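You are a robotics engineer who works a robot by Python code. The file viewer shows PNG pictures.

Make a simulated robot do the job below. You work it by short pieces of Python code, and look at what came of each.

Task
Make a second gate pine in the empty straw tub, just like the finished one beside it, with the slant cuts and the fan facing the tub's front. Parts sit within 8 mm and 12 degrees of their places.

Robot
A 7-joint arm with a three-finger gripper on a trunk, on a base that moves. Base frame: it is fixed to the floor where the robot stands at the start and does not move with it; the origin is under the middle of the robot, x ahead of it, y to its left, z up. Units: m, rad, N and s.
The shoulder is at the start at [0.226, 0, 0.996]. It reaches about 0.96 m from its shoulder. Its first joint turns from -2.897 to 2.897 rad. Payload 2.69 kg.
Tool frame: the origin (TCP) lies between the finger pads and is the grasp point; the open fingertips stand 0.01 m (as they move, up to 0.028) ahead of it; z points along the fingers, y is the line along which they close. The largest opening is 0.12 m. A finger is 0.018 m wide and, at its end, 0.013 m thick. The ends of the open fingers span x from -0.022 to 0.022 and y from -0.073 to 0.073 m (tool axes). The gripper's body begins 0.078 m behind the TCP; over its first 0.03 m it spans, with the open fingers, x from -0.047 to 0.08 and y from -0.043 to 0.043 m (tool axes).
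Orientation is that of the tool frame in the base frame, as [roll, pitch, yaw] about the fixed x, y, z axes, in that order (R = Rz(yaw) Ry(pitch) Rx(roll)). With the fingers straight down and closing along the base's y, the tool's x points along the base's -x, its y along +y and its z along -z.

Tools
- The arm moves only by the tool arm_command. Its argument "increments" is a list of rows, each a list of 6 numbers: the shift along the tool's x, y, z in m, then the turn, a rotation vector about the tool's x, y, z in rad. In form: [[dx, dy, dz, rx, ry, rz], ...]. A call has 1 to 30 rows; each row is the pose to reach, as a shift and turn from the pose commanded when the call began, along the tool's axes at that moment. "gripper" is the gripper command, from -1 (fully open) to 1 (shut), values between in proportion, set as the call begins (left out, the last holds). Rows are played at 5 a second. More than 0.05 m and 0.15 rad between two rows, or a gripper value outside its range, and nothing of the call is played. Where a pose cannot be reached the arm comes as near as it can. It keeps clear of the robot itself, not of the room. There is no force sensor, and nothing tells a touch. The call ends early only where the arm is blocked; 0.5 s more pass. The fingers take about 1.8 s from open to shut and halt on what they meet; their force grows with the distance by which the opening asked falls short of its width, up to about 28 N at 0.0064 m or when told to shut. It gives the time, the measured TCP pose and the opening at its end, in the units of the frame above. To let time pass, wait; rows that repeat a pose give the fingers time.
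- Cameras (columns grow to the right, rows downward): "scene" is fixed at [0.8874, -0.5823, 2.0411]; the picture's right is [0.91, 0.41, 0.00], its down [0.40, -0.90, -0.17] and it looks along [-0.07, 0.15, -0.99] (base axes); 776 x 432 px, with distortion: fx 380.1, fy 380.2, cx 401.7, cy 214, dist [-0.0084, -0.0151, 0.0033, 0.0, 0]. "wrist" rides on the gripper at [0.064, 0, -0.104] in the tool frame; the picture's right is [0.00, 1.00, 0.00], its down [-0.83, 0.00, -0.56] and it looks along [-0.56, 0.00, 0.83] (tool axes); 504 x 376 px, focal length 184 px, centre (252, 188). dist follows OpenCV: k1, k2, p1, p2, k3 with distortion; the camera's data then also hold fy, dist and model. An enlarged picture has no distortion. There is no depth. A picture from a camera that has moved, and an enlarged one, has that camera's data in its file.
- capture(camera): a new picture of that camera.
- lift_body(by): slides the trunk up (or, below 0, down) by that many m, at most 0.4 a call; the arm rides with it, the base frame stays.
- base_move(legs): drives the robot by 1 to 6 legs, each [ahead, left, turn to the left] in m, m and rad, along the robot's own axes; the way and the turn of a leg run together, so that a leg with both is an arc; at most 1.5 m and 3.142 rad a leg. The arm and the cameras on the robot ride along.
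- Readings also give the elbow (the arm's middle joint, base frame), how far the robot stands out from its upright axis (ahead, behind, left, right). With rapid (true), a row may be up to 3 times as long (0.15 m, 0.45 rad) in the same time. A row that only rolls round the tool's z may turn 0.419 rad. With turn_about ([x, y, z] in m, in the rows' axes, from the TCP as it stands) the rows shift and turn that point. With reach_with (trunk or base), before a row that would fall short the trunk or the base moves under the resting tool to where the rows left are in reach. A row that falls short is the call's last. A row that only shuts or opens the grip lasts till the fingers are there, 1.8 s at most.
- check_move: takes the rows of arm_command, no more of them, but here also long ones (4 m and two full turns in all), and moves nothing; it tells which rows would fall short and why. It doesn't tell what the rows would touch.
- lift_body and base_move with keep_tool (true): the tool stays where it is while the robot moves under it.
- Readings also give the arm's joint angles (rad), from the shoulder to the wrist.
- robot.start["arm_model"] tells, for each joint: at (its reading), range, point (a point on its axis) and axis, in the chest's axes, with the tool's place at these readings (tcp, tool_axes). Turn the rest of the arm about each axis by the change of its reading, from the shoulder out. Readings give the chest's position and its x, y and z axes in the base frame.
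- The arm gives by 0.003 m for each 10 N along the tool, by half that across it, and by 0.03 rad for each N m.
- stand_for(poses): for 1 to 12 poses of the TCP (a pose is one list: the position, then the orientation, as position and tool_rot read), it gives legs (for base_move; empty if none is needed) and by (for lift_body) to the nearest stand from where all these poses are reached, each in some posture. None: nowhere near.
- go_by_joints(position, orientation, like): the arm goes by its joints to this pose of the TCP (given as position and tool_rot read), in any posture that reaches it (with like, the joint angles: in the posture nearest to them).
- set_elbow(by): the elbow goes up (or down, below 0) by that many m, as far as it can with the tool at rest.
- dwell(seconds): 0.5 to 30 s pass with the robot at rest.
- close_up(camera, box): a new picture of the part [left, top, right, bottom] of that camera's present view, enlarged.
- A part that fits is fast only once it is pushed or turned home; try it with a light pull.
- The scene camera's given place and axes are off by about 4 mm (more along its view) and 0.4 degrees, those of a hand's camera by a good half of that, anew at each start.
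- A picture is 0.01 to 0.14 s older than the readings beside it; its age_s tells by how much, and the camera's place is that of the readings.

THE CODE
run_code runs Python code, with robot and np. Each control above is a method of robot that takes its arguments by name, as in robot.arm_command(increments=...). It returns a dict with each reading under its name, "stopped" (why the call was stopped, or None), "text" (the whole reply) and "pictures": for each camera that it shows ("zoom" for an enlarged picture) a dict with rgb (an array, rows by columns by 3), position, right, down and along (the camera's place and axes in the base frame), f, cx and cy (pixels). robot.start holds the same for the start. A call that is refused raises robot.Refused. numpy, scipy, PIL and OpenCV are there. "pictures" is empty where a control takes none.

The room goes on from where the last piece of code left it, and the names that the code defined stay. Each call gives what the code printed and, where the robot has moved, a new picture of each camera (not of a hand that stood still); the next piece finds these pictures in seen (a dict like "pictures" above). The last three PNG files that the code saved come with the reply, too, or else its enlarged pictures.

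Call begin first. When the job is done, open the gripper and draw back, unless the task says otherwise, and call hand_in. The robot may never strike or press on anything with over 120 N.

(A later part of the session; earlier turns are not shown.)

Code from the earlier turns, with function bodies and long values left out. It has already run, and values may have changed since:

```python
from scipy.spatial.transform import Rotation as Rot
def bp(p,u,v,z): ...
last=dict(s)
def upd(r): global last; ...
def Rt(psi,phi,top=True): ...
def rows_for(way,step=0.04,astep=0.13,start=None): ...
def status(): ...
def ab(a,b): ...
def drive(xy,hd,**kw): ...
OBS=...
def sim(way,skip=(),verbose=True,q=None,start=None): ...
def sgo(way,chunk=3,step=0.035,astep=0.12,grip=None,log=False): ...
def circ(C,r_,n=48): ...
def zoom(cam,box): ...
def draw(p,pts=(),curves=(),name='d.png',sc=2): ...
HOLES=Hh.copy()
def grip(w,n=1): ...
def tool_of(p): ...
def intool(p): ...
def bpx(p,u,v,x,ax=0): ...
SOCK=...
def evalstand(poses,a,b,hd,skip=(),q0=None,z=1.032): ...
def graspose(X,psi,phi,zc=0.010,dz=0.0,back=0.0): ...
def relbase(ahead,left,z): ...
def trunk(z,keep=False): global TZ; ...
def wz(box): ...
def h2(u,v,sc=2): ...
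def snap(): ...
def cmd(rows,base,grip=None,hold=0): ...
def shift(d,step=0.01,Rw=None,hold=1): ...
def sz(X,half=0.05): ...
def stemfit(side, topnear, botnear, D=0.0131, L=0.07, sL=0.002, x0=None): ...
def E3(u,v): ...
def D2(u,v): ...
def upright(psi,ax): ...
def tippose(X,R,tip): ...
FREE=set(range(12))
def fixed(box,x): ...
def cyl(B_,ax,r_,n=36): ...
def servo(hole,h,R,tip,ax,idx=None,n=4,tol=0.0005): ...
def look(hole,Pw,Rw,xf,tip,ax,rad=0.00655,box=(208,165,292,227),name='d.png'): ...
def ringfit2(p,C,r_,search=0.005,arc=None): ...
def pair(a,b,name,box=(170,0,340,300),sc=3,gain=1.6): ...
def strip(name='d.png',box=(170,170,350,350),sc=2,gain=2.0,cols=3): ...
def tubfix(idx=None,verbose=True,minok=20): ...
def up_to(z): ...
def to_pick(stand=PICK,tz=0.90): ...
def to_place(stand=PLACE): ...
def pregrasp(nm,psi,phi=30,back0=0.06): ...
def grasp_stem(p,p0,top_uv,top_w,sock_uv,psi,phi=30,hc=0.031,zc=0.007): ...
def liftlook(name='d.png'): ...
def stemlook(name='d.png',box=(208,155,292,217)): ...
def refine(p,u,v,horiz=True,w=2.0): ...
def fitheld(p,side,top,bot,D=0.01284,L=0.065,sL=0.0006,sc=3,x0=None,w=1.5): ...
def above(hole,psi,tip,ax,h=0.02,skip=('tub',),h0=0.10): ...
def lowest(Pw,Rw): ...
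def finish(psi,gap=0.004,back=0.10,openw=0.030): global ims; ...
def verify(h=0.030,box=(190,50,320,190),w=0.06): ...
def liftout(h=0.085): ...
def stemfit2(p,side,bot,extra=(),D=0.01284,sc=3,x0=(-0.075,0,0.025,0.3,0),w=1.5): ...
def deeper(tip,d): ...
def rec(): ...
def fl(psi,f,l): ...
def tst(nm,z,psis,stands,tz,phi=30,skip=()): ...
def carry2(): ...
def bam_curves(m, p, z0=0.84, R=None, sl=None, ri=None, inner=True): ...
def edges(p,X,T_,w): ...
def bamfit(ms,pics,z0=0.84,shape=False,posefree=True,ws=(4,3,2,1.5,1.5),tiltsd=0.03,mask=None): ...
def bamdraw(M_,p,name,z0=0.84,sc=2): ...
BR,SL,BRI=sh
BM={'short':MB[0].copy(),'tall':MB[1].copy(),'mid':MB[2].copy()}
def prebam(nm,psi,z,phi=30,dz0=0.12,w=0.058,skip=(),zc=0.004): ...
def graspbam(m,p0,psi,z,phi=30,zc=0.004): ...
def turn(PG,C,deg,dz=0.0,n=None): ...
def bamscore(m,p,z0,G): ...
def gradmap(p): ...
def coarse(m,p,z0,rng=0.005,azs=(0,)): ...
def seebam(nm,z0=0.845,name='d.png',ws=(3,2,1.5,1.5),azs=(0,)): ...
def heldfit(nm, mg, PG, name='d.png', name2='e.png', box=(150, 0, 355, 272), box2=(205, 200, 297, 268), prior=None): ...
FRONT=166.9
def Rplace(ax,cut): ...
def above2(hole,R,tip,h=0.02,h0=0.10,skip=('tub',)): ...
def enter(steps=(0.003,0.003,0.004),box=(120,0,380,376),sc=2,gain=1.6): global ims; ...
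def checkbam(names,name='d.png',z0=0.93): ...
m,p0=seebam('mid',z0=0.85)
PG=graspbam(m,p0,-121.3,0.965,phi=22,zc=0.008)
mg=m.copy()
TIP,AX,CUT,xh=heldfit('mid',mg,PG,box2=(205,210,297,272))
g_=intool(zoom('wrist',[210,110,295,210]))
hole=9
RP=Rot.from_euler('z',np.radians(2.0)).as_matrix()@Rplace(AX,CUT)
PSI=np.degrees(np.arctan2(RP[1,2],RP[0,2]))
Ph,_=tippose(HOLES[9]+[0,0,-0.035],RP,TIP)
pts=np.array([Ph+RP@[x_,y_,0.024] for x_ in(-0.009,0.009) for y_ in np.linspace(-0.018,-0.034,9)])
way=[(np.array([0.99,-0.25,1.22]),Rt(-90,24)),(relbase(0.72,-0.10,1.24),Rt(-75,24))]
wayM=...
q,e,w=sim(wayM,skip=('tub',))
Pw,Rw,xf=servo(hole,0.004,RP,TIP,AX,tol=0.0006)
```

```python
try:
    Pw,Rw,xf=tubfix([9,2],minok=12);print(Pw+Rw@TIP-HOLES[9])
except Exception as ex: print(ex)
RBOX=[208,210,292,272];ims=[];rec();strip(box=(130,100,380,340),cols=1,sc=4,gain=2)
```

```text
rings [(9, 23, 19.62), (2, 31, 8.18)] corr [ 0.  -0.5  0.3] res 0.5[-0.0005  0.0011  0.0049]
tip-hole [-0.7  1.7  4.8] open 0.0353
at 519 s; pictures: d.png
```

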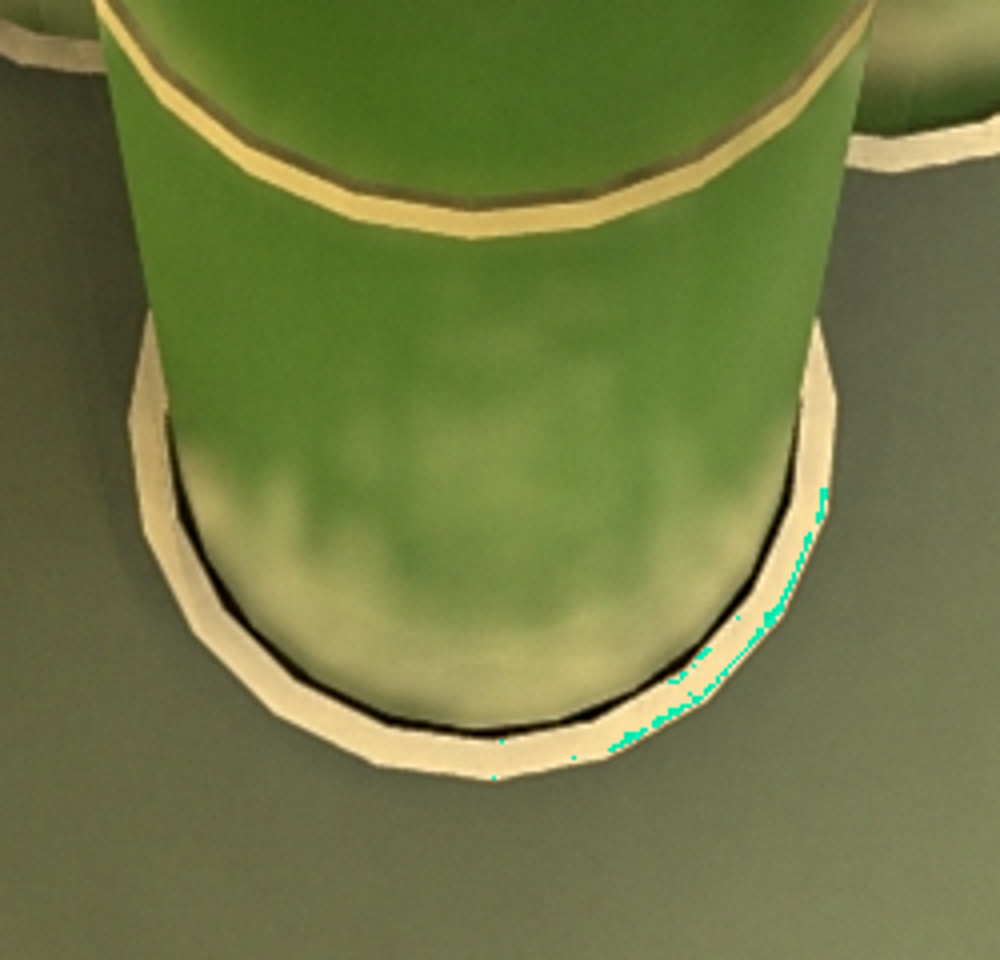

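```python
ims=[];shift([0.0005,-0.0012,-0.003],step=0.004);rec()
for d in (0.003,0.003): shift([0,0,-d],step=0.003);rec()
strip(box=(130,100,380,340),gain=1.6)
```

```text
tip-hole [ 1.2 -0.4  0.5] open 0.0353
tip-hole [ 1.2  0.5 -2.9] open 0.0353
tip-hole [ 0.3  1.6 -5.9] open 0.0353
at 520 s; pictures: scene, wrist, d.png
```

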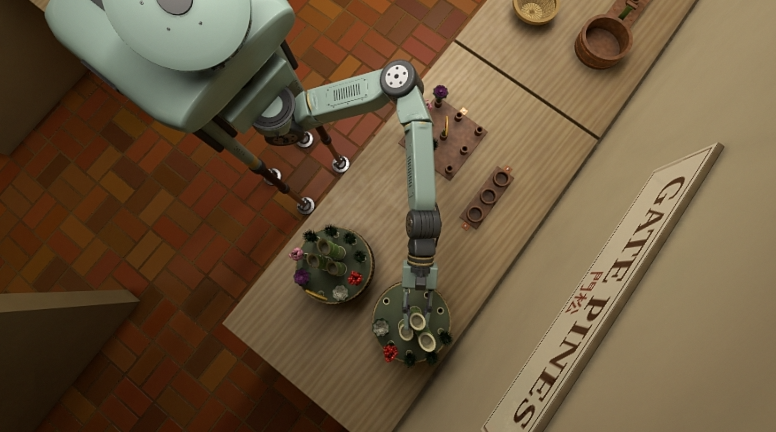

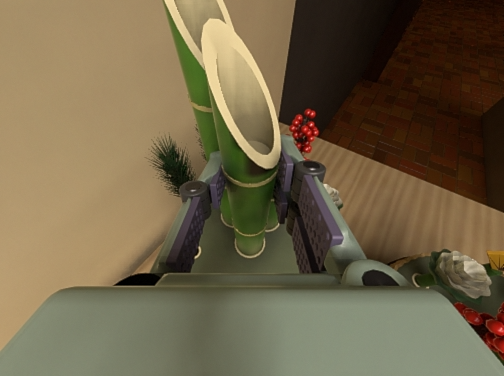

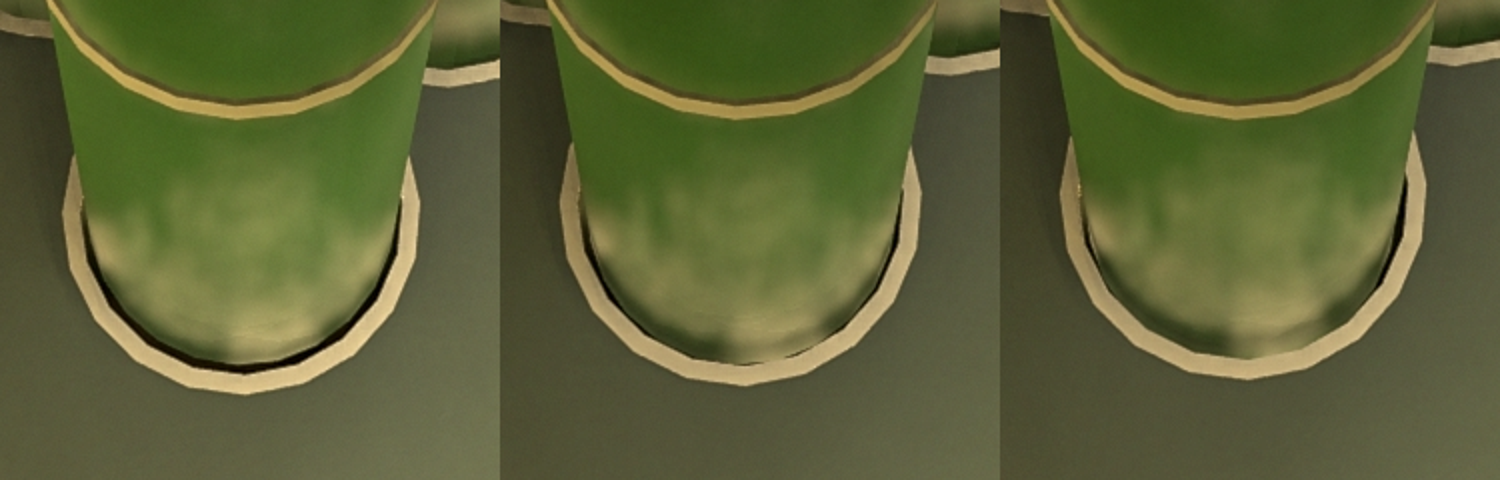

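```python
RBOX=[195,175,310,268]
enter((0.009,0.008,0.008),sc=1,box=(100,0,400,376))
zs=sz(HOLES[9]+[0,0,0.1]);draw(zs,name='e.png',sc=1)
```

```text
tip-hole [ -0.1   0.  -15.6] open 0.0353
tip-hole [ -0.3   0.3 -22.6] open 0.0353
tip-hole [ -0.6  -0.3 -31.2] open 0.0353
at 523 s; pictures: scene, wrist, d.png, e.png
```

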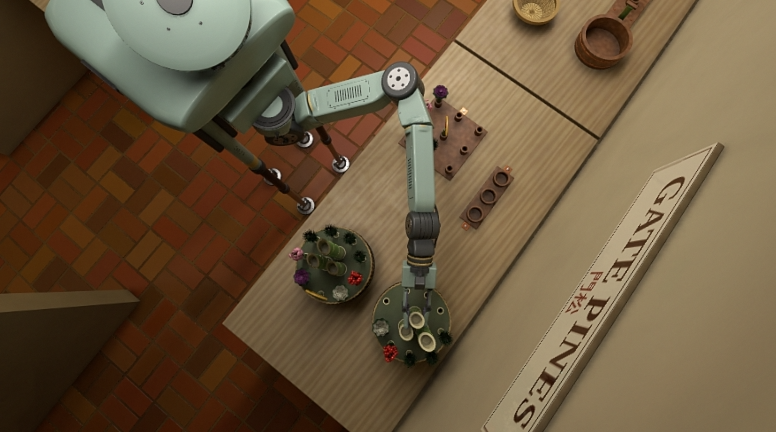

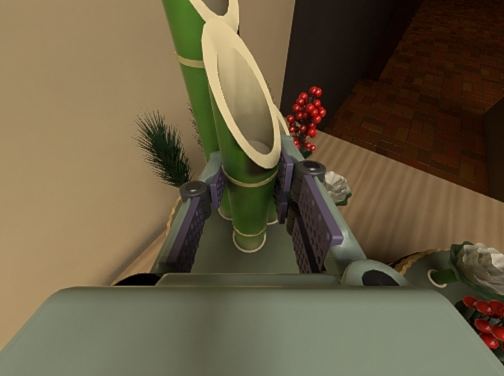

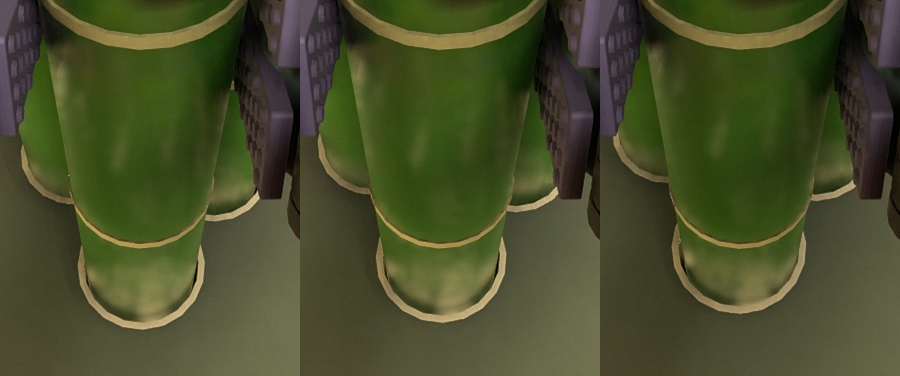

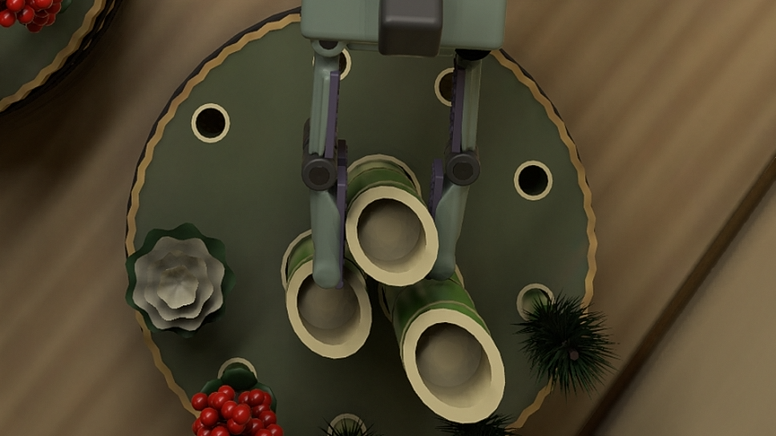

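```python
shift([0,0,-0.002]);grip(0.040);grip(0.045);upd(robot.dwell(seconds=0.5))
shift(fl(PSI,-0.04,0)+[0,0,0.008],step=0.01);shift(fl(PSI,-0.05,0.0)+[0,0,0.08],step=0.02);FREE.discard(9)
BM['mid']=np.array([*HOLES[9,:2],1.082,np.radians(FRONT),0,0]);OBS['t9']=(HOLES[9,:2],0.019,1.112)
grip(0.08);M_=checkbam(['mid','tall']);print(HOLES[[9,11]])
X=SOCK['pineMR']+[0,0,0.031]
for st in [(0.0,0.15),(0.0,0.25),(0.05,0.3)]:
    print(st)
    for o in evalstand([graspose(X,-14,30,back=0.06),graspose(X,-14,30),graspose(X,-14,30,back=0.06,dz=0.2)],*st,-13.6,skip=('r_pineMR',),z=0.9): print('  ',o)
```

```text
rings [(0, 72, 8.22), (1, 72, 8.23), (2, 72, 8.23), (8, 72, 8.23)] corr [-0.3  0.9  0.7] res 1.0
rms 0.64 n 240 shape [0.0178 1.6737 0.0133]
  rim centre [ 0.9628 -0.657   1.0817] azimuth 169.4 tilt deg [-0.03  0.1 ]
  rim centre [ 1.0003 -0.688   1.1308] azimuth 164.3 tilt deg [ 1.52 -2.41]
[[ 0.9634 -0.6574  0.9111]
 [ 0.9995 -0.688   0.9111]]
(0.0, 0.15)
   (np.float64(0.0), np.float64(0.26), (0.032, 'cam', 'r_plum'), array([-0.83,  2.  ,  1.48,  2.31,  2.26,  1.35, -1.7 ]))
   (np.float64(0.0), np.float64(0.44), (0.003, 'hand', 'r_plum'), array([-0.78,  2.  ,  1.56,  2.13,  2.28,  1.24, -1.63]))
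   (np.float64(0.0), np.float64(0.42), (0.12, 'hand', 'r_plum'), array([-0.78,  2.01,  1.  ,  2.  ,  1.95,  1.59, -1.26]))
(0.0, 0.25)
   (np.float64(0.0), np.float64(0.41), (0.032, 'cam', 'r_plum'), array([-0.5 ,  2.  ,  1.55,  2.15,  2.25,  1.5 , -1.77]))
   (np.float64(0.0), np.float64(0.58), (0.003, 'hand', 'r_plum'), array([-0.48,  2.  ,  1.62,  1.98,  2.26,  1.37, -1.69]))
   (np.float64(0.0), np.float64(0.28), (0.12, 'hand', 'r_plum'), array([-0.45,  2.01,  1.09,  1.86,  2.06,  1.73, -1.33]))
(0.05, 0.3)
   (np.float64(0.0), np.float64(0.35), (0.032, 'cam', 'r_plum'), array([-0.33,  2.  ,  1.54,  2.17,  2.2 ,  1.65, -1.87]))
   (np.float64(0.0), np.float64(0.49), (0.003, 'hand', 'r_plum'), array([-0.34,  2.  ,  1.6 ,  2.02,  2.24,  1.52, -1.78]))
   (np.float64(0.0), np.float64(0.12), (0.12, 'hand', 'r_plum'), array([-0.28,  2.01,  1.08,  1.87,  2.09,  1.89, -1.42]))
at 529 s; pictures: scene, wrist, d.png
```

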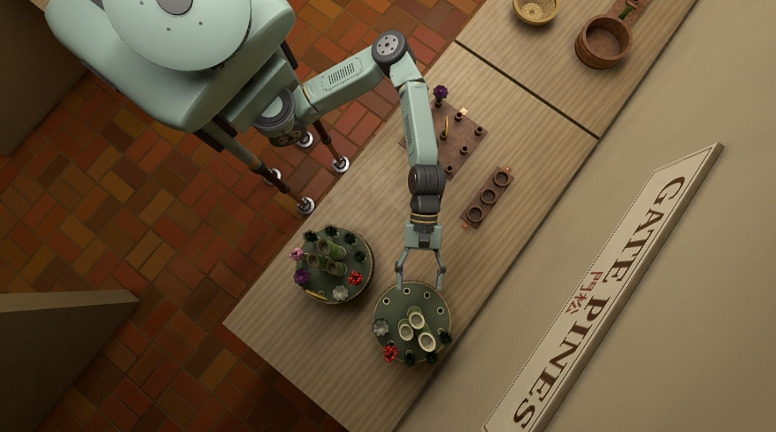

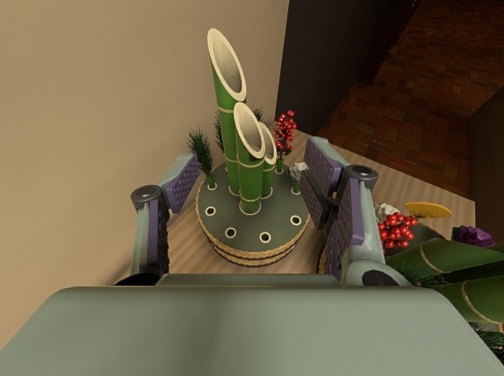

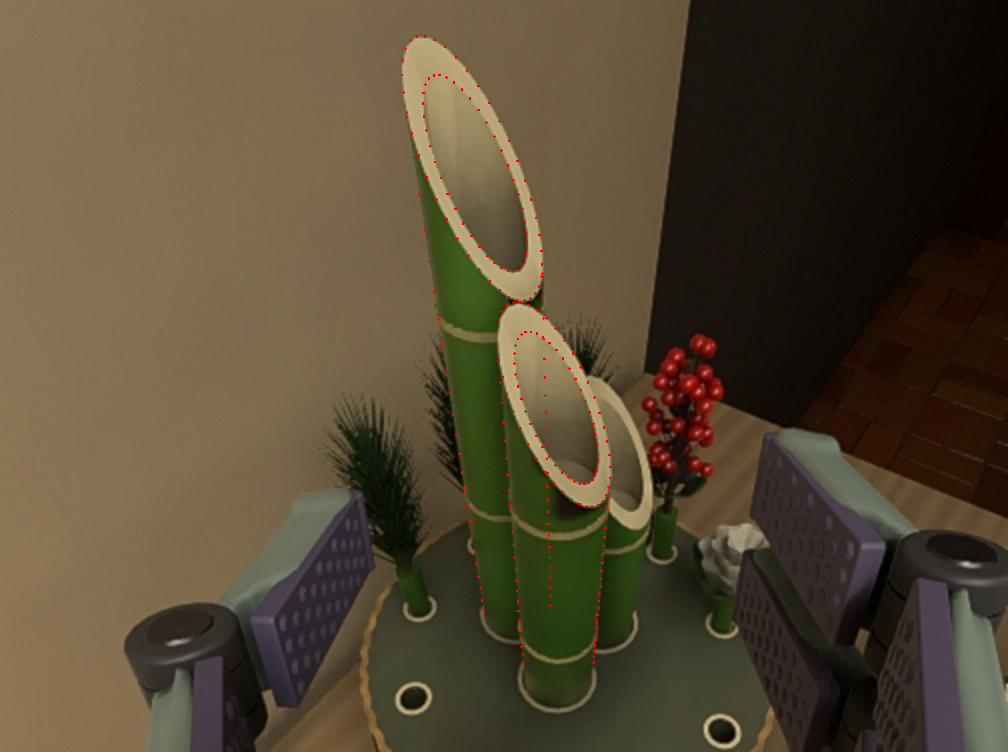

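```python
grip(0.035)
def carry3(): return (relbase(0.70,-0.10,1.20),Rt(-60,30))
way=[carry3()];q,e,w=sim(way);assert e<0.002 and w[0]>0.01
sgo(way);drive(ab(-0.02,0.12),-13.6);trunk(0.90,True)
def pregrasp(nm,psi,phi=30,back0=0.06):
    X=SOCK[nm]+[0,0,0.031]
    way=[graspose(X,psi,phi,back=back0,dz=0.20),graspose(X,psi,phi,back=back0,dz=0.012),graspose(X,psi,phi,back=0.028,dz=0.005)]
    q,e,w=sim(way,skip=('r_'+nm,));assert e<0.002 and w[0]>0.005
    sgo(way);status()
    p,p0=wz([210,110,295,210]);Xs=SOCK[nm]
    draw(p,[Xs,Xs+[0,0,0.042]],[circ(Xs,0.013),circ(Xs+[0,0,0.042],0.0064)],'d.png');return p,p0
pB,pB0=pregrasp('pineMR',-3)
```

```text
sim: err 0.0 clear (0.114, 'hand', 'modelbam') q [-1.34  2.    0.98  2.02  1.02  0.81 -0.14] elbow [ 0.57 -0.06  1.2 ]
base [0.0081, 0.1117, -0.233] [-0.0184  0.1105] None
t 538.2 P [ 0.6666 -0.1438  1.1983] rpy [-3.139 -1.041 -1.044] open 0.0347 
 q [-1.33   1.986  0.972  2.033  1.052  0.822 -0.161] elbow [0.4036, 0.335, 1.1928] chest [0.1347, 0.0828, 1.0319] stopped None
sim: err 0.0 clear (0.038, 'hand', 'r_plum') q [-0.71  2.    1.72  2.17  2.36  1.38 -1.87] elbow [0.54 0.18 1.11]
t 550.2 P [ 0.7646 -0.1715  0.8733] rpy [-3.139 -1.048 -0.056] open 0.0347 
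 q [-0.757  1.923  1.499  2.14   2.285  1.491 -1.672] elbow [0.5413, 0.1993, 1.0268] chest [0.1323, 0.0835, 0.8991] stopped None
at 550 s; pictures: scene, wrist, d.png
```

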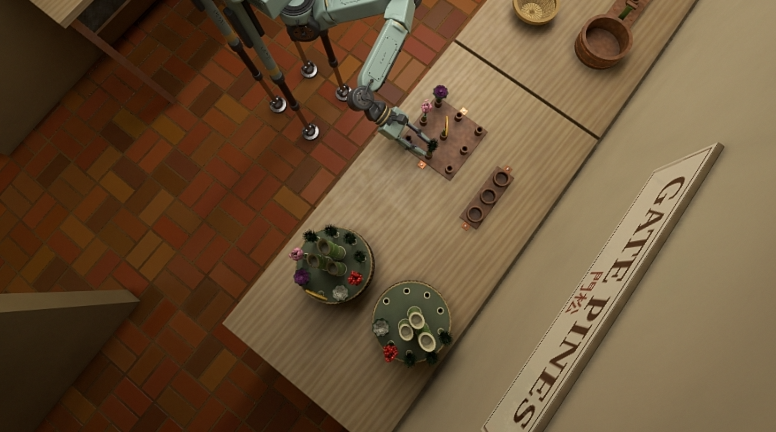

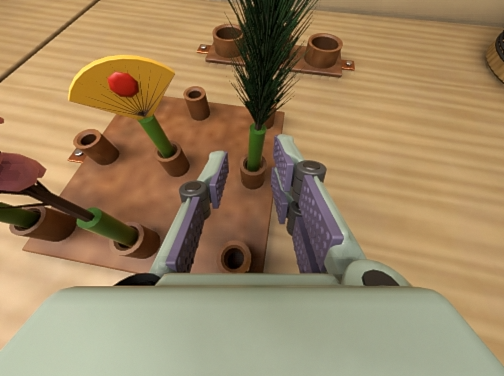

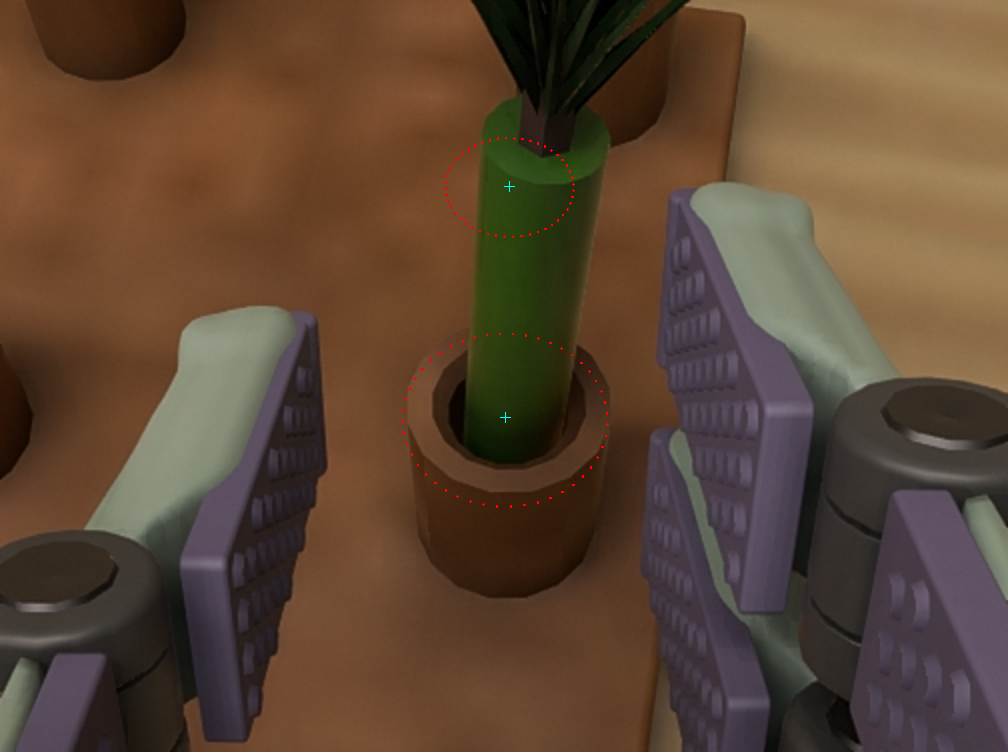

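```python
fanA,fanA0=wz([55,40,195,185])
grasp_stem(pB,pB0,(546,139),127,(509,408),-3,hc=0.030)
liftout();Ht,H0=stemlook(box=(208,155,292,217))
```

```text
top [ 0.8059 -0.1786  0.8763] sock [ 0.802  -0.1752  0.8335] lean mm [ 3.9 -3.4 42.8]
opening 0.0133
opening 0.0133
at 556 s; pictures: scene, wrist, d.png
```

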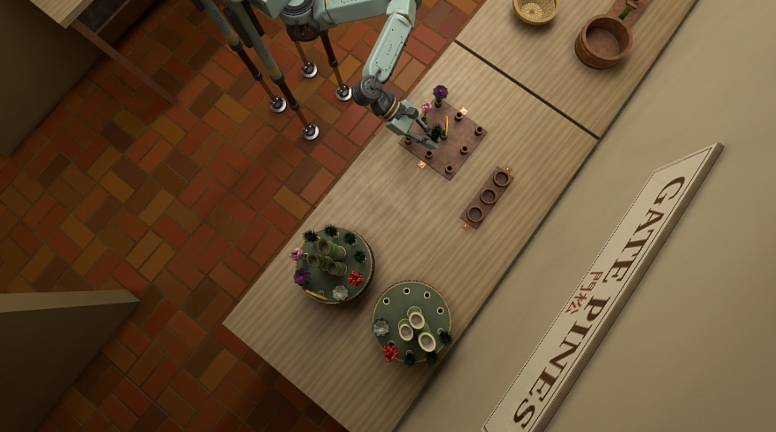

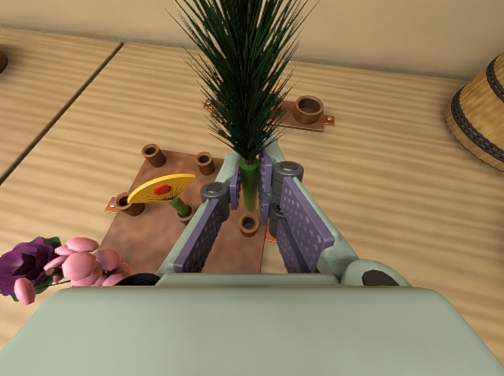

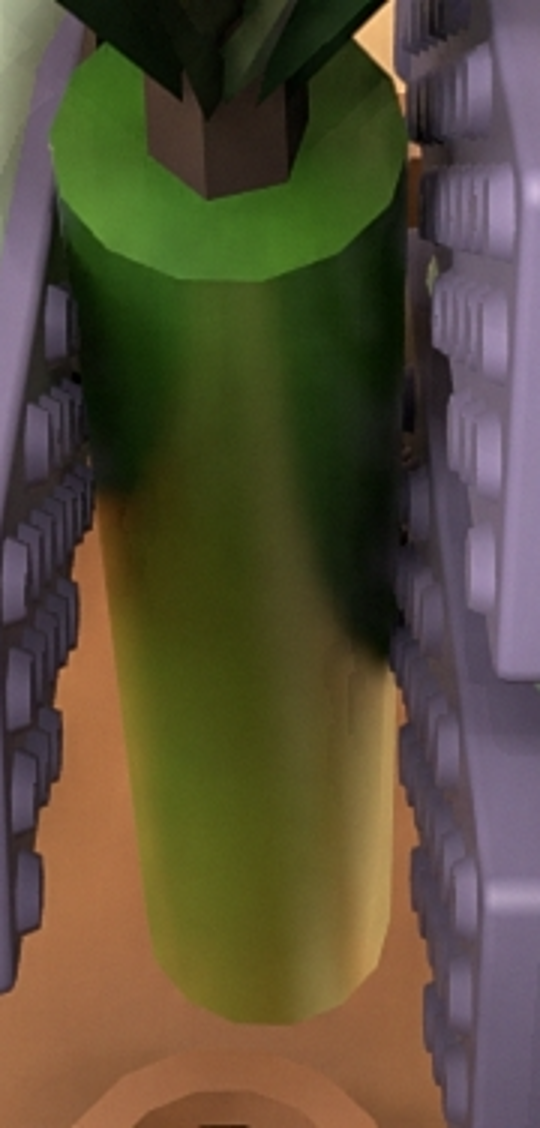

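```python
TIP,AX=fitheld(Ht,[(50,150),(105,570),(128,760),(148,915),(408,150),(392,720),(389,900)],[(228,281),(142,266),(310,266)],[(268,1025),(200,1012),(338,1003)])
OBS.pop('r_pineMR')
def carry(psi=-70,phi=30,z=1.20): return (relbase(0.74,-0.08,z),Rt(psi,phi))
to_place();hole=2;PSI=-88
RP=above(hole,PSI,TIP,AX,h0=0.13)
Pw,Rw,xf=servo(hole,0.012,RP,TIP,AX,n=1)
Pw,Rw,xf=servo(hole,0.004,RP,TIP,AX,tol=0.0006)
look(hole,Pw,Rw,xf,TIP,AX,0.0064)
```

```text
top [ 0.0114 -0.0006  0.0015] bottom [-0.0473  0.0011  0.0291] L 0.0649 pitch for upright 25.2 side tilt -1.5 res [-0.1 -0.2  0.1  0.  -0.2 -0.2  0.2  0.2  0.   0.1 -0.1 -0.9  1.3 -0.2]
base [0.1681, -0.2619, -0.232] [ 0.225 -0.215] None
t 570.2 P [ 0.8662 -0.5099  1.2007] rpy [ 3.135 -1.041 -1.221] open 0.0133 
 q [-1.21   1.918  1.054  1.813  0.86   0.929  0.229] elbow [0.6019, -0.0553, 1.1714] chest [0.2904, -0.2876, 1.0319] stopped None
sim: err 0.0 clear (0.078, 'cam', 't9') q [-0.6   1.99  2.1   1.18 -0.26  0.87  1.59] elbow [ 0.71 -0.22  1.16]
t 577.8 P [ 1.0285 -0.6128  0.9852] rpy [-3.071 -1.129 -1.594] open 0.0133 
 q [-0.611  1.969  2.058  1.183 -0.206  0.85   1.56 ] elbow [0.7148, -0.2193, 1.1568] chest [0.2904, -0.2886, 1.0333] stopped None
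rings [(2, 48, 8.18)] corr [ 1.  -1.4  0.6] res 0.2  tip err mm [ 0.5 -2.2  6.6] axis [-0.004   0.0004  1.    ]
rings [(2, 44, 8.21)] corr [ 0.4 -0.7  0.7] res 0.3  tip err mm [-0.5  0.3  0.8] axis [-0.004  -0.0009  1.    ]
rings [(2, 44, 8.21)] corr [ 0.4 -0.7  0.8] res 0.3  tip err mm [-0.5  0.3  8.7] axis [-0.004  -0.0009  1.    ]
rings [(2, 32, 8.2)] corr [-0.3 -1.   0.4] res 0.3  tip err mm [-1.  -0.1 -2.6] axis [-0.0038 -0.0012  1.    ]
rings [(2, 39, 8.19)] corr [ 0.  -1.   0.6] res 0.2  tip err mm [-1.  -0.1  0.5] axis [-0.0043 -0.0021  1.    ]
rings [(2, 21, 8.18)] corr [ 1.  -1.2  0.3] res 0.2  tip err mm [0.6 1.  0.4] axis [-0.0038 -0.0011  1.    ]
rings [(2, 23, 8.17)] corr [ 0.4 -1.   0.2] res 0.1  tip err mm [ 0.9 -0.4 -0.4] axis [-0.003  -0.0008  1.    ]
at 581 s; pictures: scene, wrist, d.png
```

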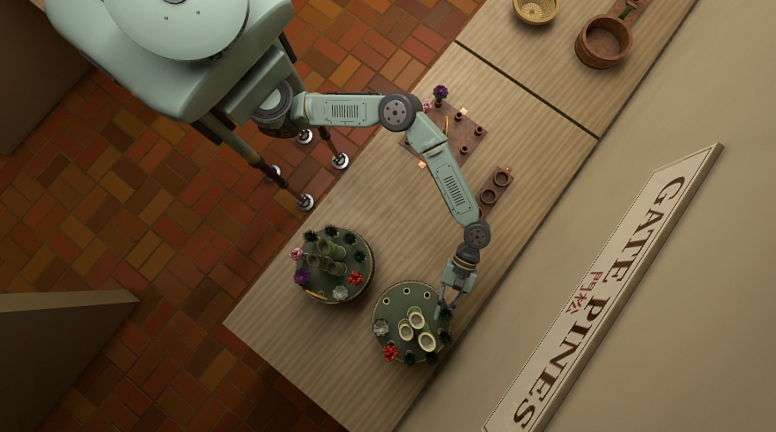

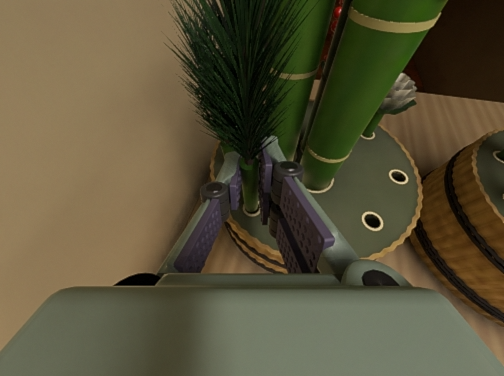

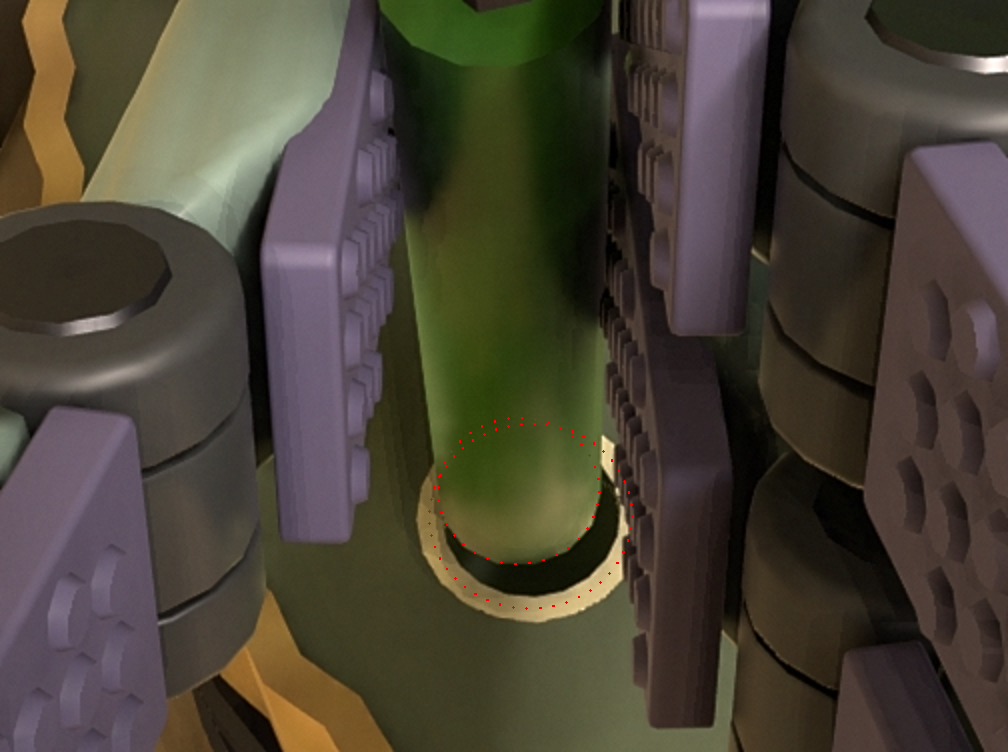

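```python
RBOX=[208,160,292,222]
ims=[];shift([-0.0007,0.0003,-0.003],step=0.004);rec()
for d in (0.003,0.003): shift([0,0,-d],step=0.003);rec()
strip(box=(160,0,370,376),gain=1.7)
```

```text
tip-hole [-1.1  1.7  0.6] open 0.0133
tip-hole [ 0.2  1.4 -3. ] open 0.0133
tip-hole [-0.6 -0.7 -5.2] open 0.0133
at 583 s; pictures: scene, wrist, d.png
```

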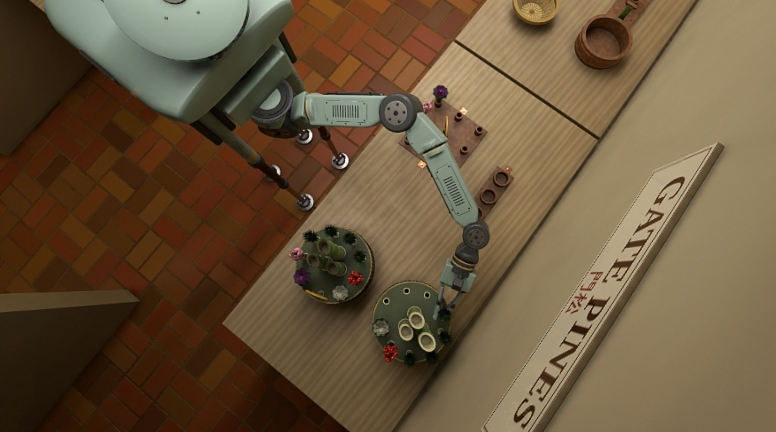

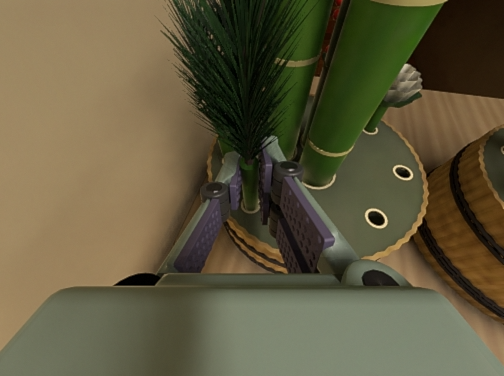

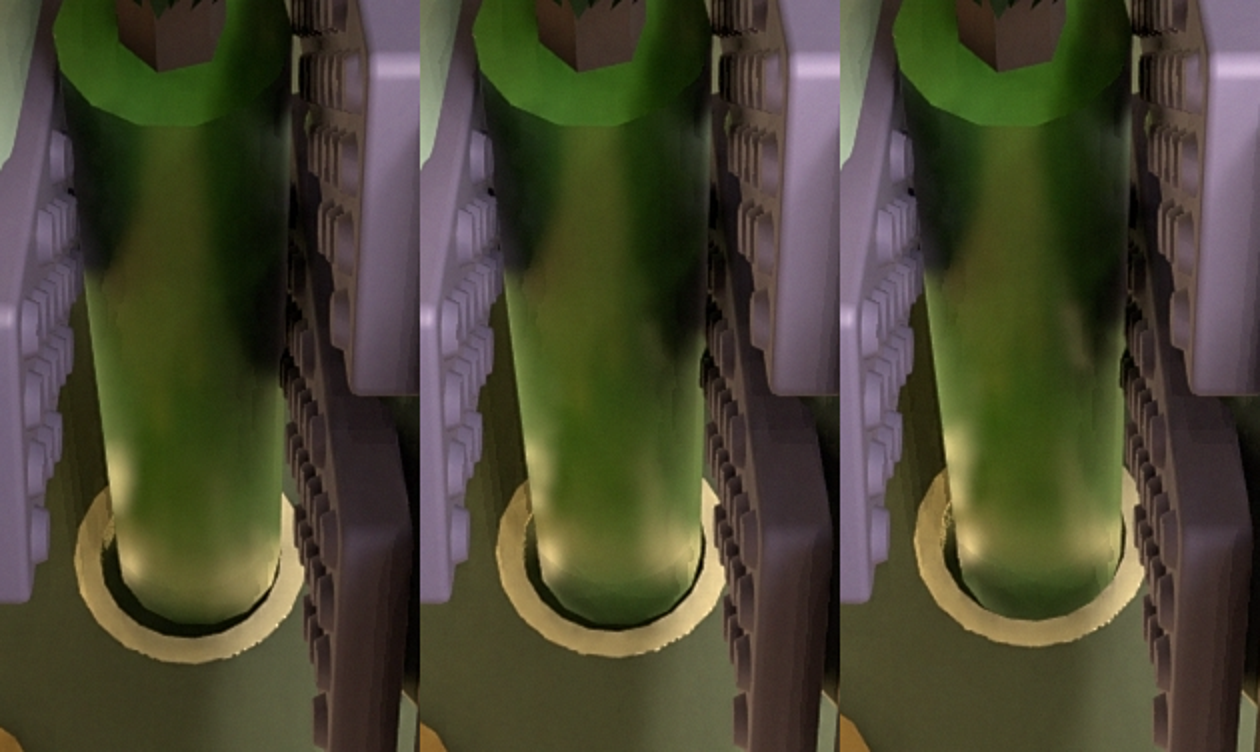

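```python
finish(PSI,gap=0.003,openw=0.028);verify();OBS['t2']=(HOLES[2,:2],0.024,1.055)
```

```text
down 0.0168
tip-hole [ -0.1   0.7 -13.2] open 0.0133
tip-hole [  1.    0.2 -21.6] open 0.0133
tip-hole [  0.9   0.3 -21.5] open 0.0281
rings [(0, 72, 8.19), (1, 20, 8.17), (8, 72, 8.19)] corr [ 1.7 -0.6  0.3] res 0.3
at 590 s; pictures: scene, wrist, e.png, d.png
```

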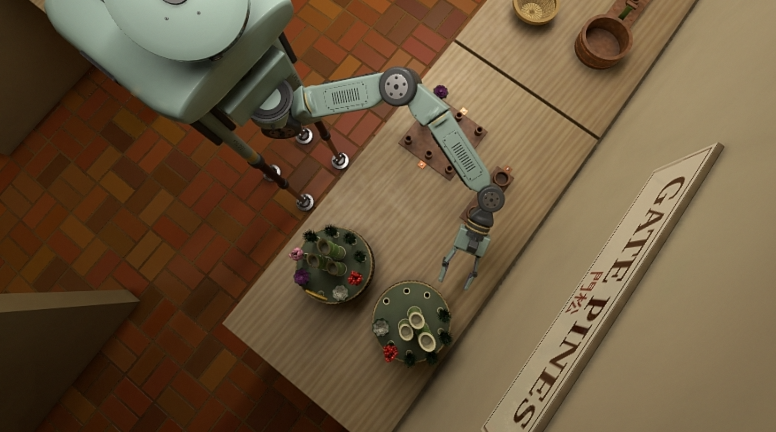

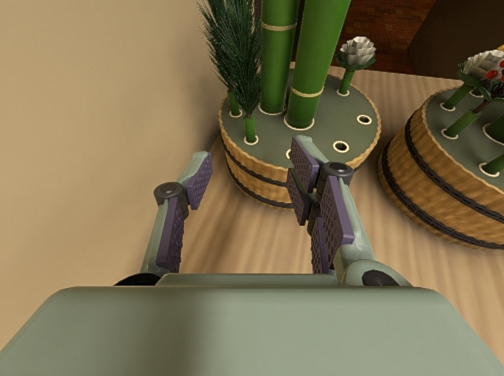

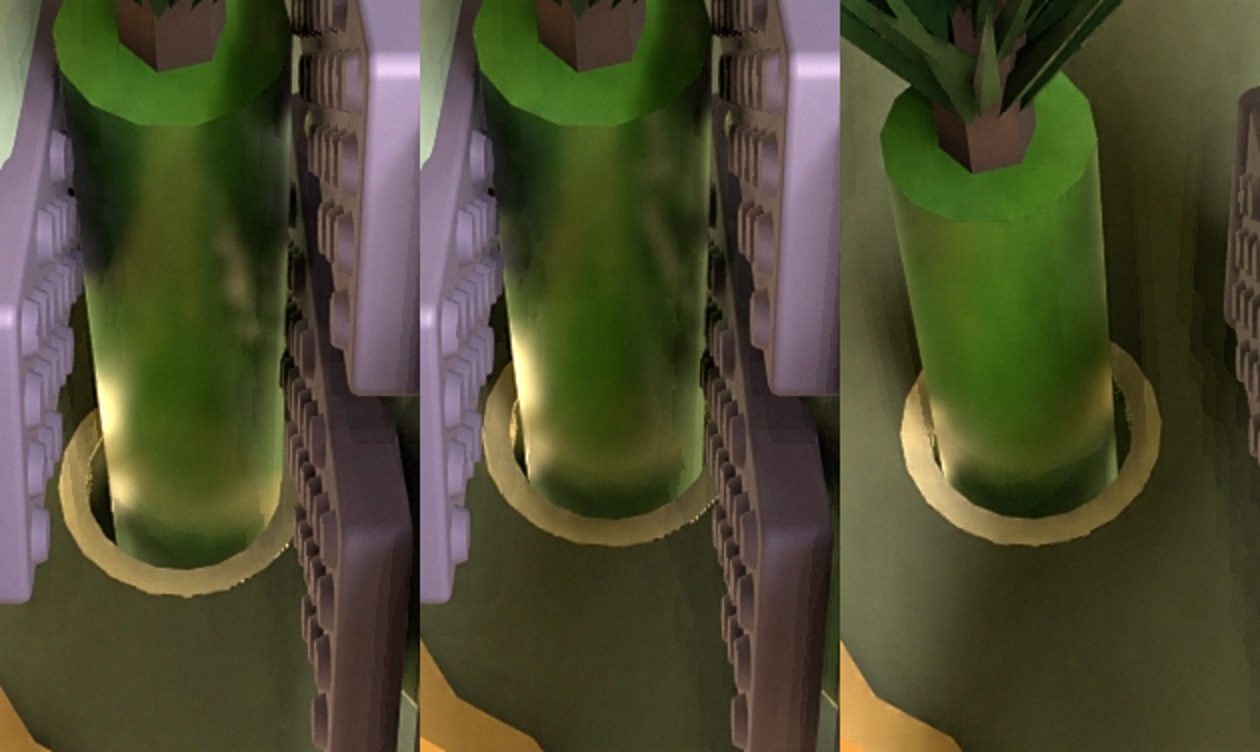

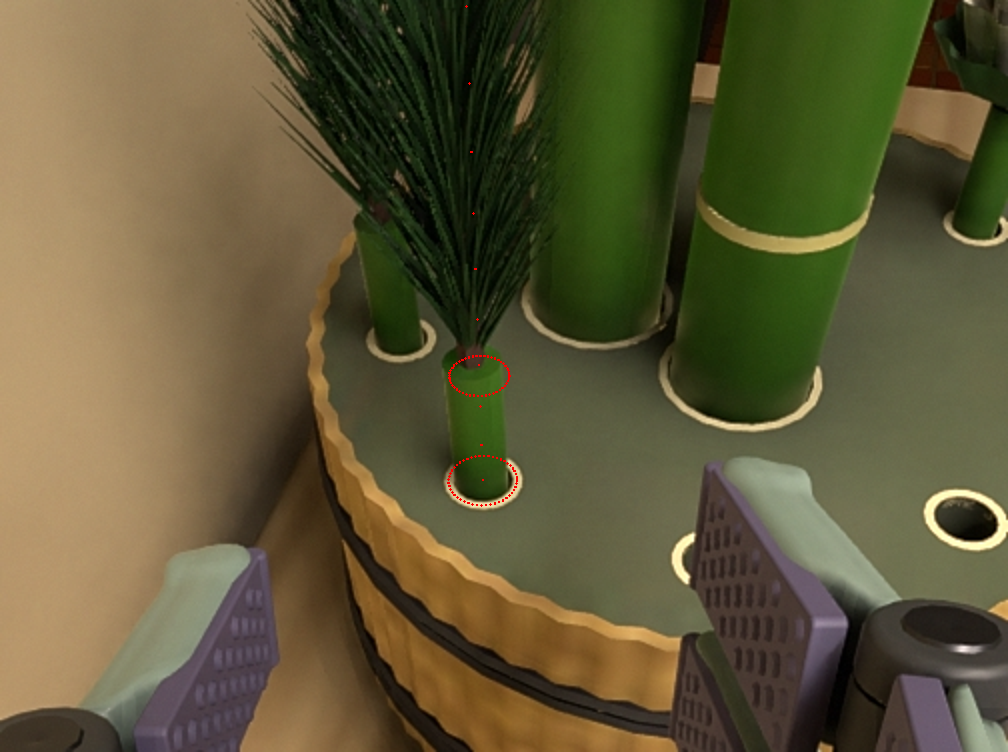

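```python
X=SOCK['purple']+[0.003,-0.002,0.058]
poses=[graspose(X,-75,18,back=0.07,dz=0.18),graspose(X,-75,18,back=0.07,dz=0.005),graspose(X,-75,18)]
for st in [(0.0,0.42),(-0.05,0.35),(-0.08,0.3)]:
    print(st)
    for o in evalstand(poses,*st,-13.6,skip=('r_purple',),z=0.85): print('  ',o)
grip(0.07);to_pick((-0.06,0.33),0.86)
q,e,w=sim(poses[:2],skip=('r_purple',));assert e<0.002 and w[0]>0.01
sgo(poses[:2]);status()
pB,pB0=wz([195,80,310,185]);Xs=SOCK['purple']
draw(pB,[Xs,Xs+[0,0,0.044]],[circ(Xs,0.013),circ(Xs+[0,0,0.058],0.025)],'d.png')
```

```text
(0.0, 0.42)
   (np.float64(0.0), np.float64(0.66), (0.217, 'hand', 'r_plum'), array([-1.18,  1.97,  1.  ,  1.91,  0.8 ,  0.67,  0.17]))
   (np.float64(0.0), np.float64(0.36), (np.float64(0.082), 'hand', 'table'), array([-1.27,  1.97,  1.4 ,  2.2 ,  0.61,  0.24,  0.57]))
   (np.float64(0.0), np.float64(0.46), (np.float64(0.077), 'hand', 'table'), array([-1.05,  2.03,  1.49,  2.1 ,  0.91,  0.16,  0.23]))
(-0.05, 0.35)
   (np.float64(0.0), np.float64(0.84), (0.217, 'hand', 'r_plum'), array([-1.2 ,  1.96,  1.09,  1.72,  0.57,  0.77,  0.49]))
   (np.float64(0.0), np.float64(0.56), (np.float64(0.082), 'hand', 'table'), array([-1.3 ,  1.97,  1.49,  2.01,  0.17,  0.42,  1.07]))
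   (np.float64(0.0), np.float64(0.63), (np.float64(0.077), 'hand', 'table'), array([-1.11,  2.  ,  1.55,  1.93,  0.22,  0.32,  1.  ]))
(-0.08, 0.3)
   (np.float64(0.0), np.float64(0.99), (0.217, 'hand', 'r_plum'), array([-1.2 ,  1.96,  1.15,  1.57,  0.47,  0.87,  0.66]))
   (np.float64(0.0), np.float64(0.71), (np.float64(0.082), 'hand', 'table'), array([-1.3 ,  1.98,  1.55,  1.86,  0.05,  0.56,  1.24]))
   (np.float64(0.0), np.float64(0.77), (np.float64(0.077), 'hand', 'table'), array([-1.12,  2.  ,  1.61,  1.8 ,  0.05,  0.46,  1.2 ]))
base [0.0109, 0.3251, -0.223] [-0.0659  0.3185] None
t 599.2 P [0.7152 0.0841 1.2019] rpy [ 3.138 -1.05  -1.22 ] open 0.0698 
 q [-1.281  2.051  1.147  1.799  0.635  0.824  0.393] elbow [0.415, 0.5347, 1.2108] chest [0.1365, 0.2999, 1.0304] stopped None
sim: err 0.0 clear (np.float64(0.082), 'hand', 'table') q [-1.16  1.99  1.99  1.99 -0.68  0.43  2.17] elbow [0.46 0.53 1.15]
t 608.3 P [0.7399 0.0843 0.8962] rpy [ 3.138 -1.259 -1.309] open 0.0698 
 q [-1.293  1.868  1.484  1.953  0.318  0.496  1.018] elbow [0.429, 0.5637, 0.968] chest [0.136, 0.2984, 0.8612] stopped None
at 608 s; pictures: scene, wrist, d.png
```

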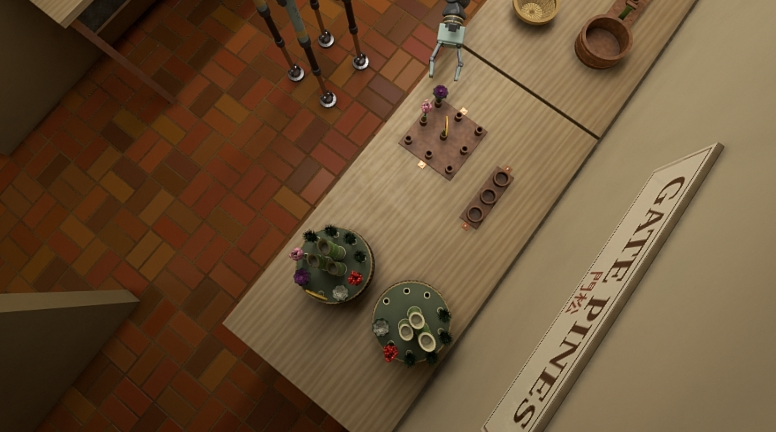

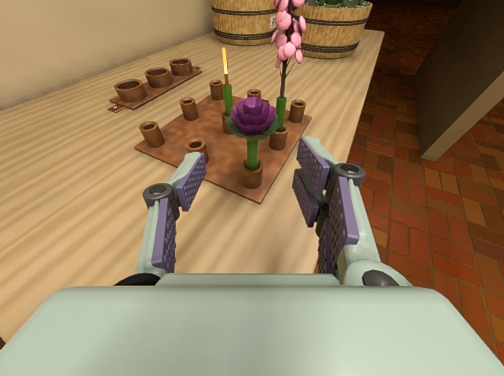

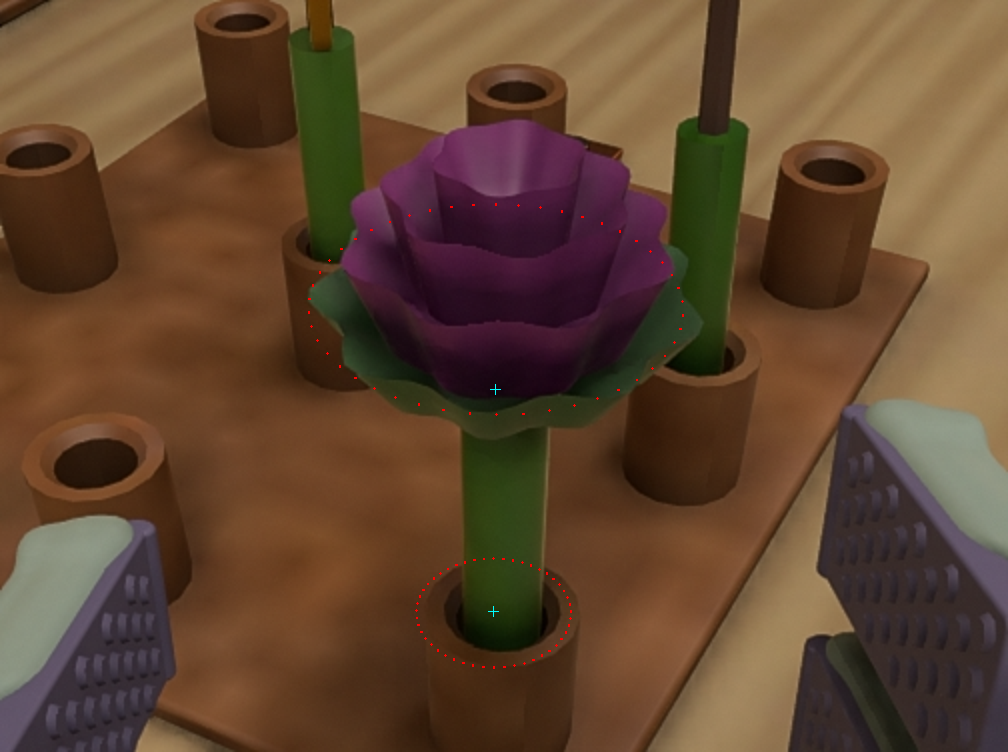

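```python
fanB,fanB0=wz([185,35,270,135])
Sk=bp(pB,*h2(501,611),0.8335);Hc=bp(pB,*h2(507,305),0.892);print(Sk,Hc)
Xg=np.r_[(Sk[:2]+Hc[:2])/2,0.894]
base=tool_of(pB0);PG=graspose(Xg,-75,18,zc=0.003)
grip(0.064)
cmd(rows_for([PG],0.012,0.05,base),base,hold=1)
for w_ in (0.052,0.046,0.040): grip(w_,2);print(w_,last['opening'])
pc_before=zoom('wrist',[180,110,325,250]);draw(pc_before,name='f.png')
liftout(0.07)
p0=zoom('wrist',[180,110,325,250]);draw(p0,name='e.png')
Ht,H0=stemlook(box=(208,185,292,247))
```

```text
[0.7571 0.0092 0.8335] [0.7564 0.011  0.892 ]
0.052 0.0518
0.046 0.0485
0.04 0.0485
opening 0.0485
at 616 s; pictures: scene, wrist, f.png, e.png, d.png
```

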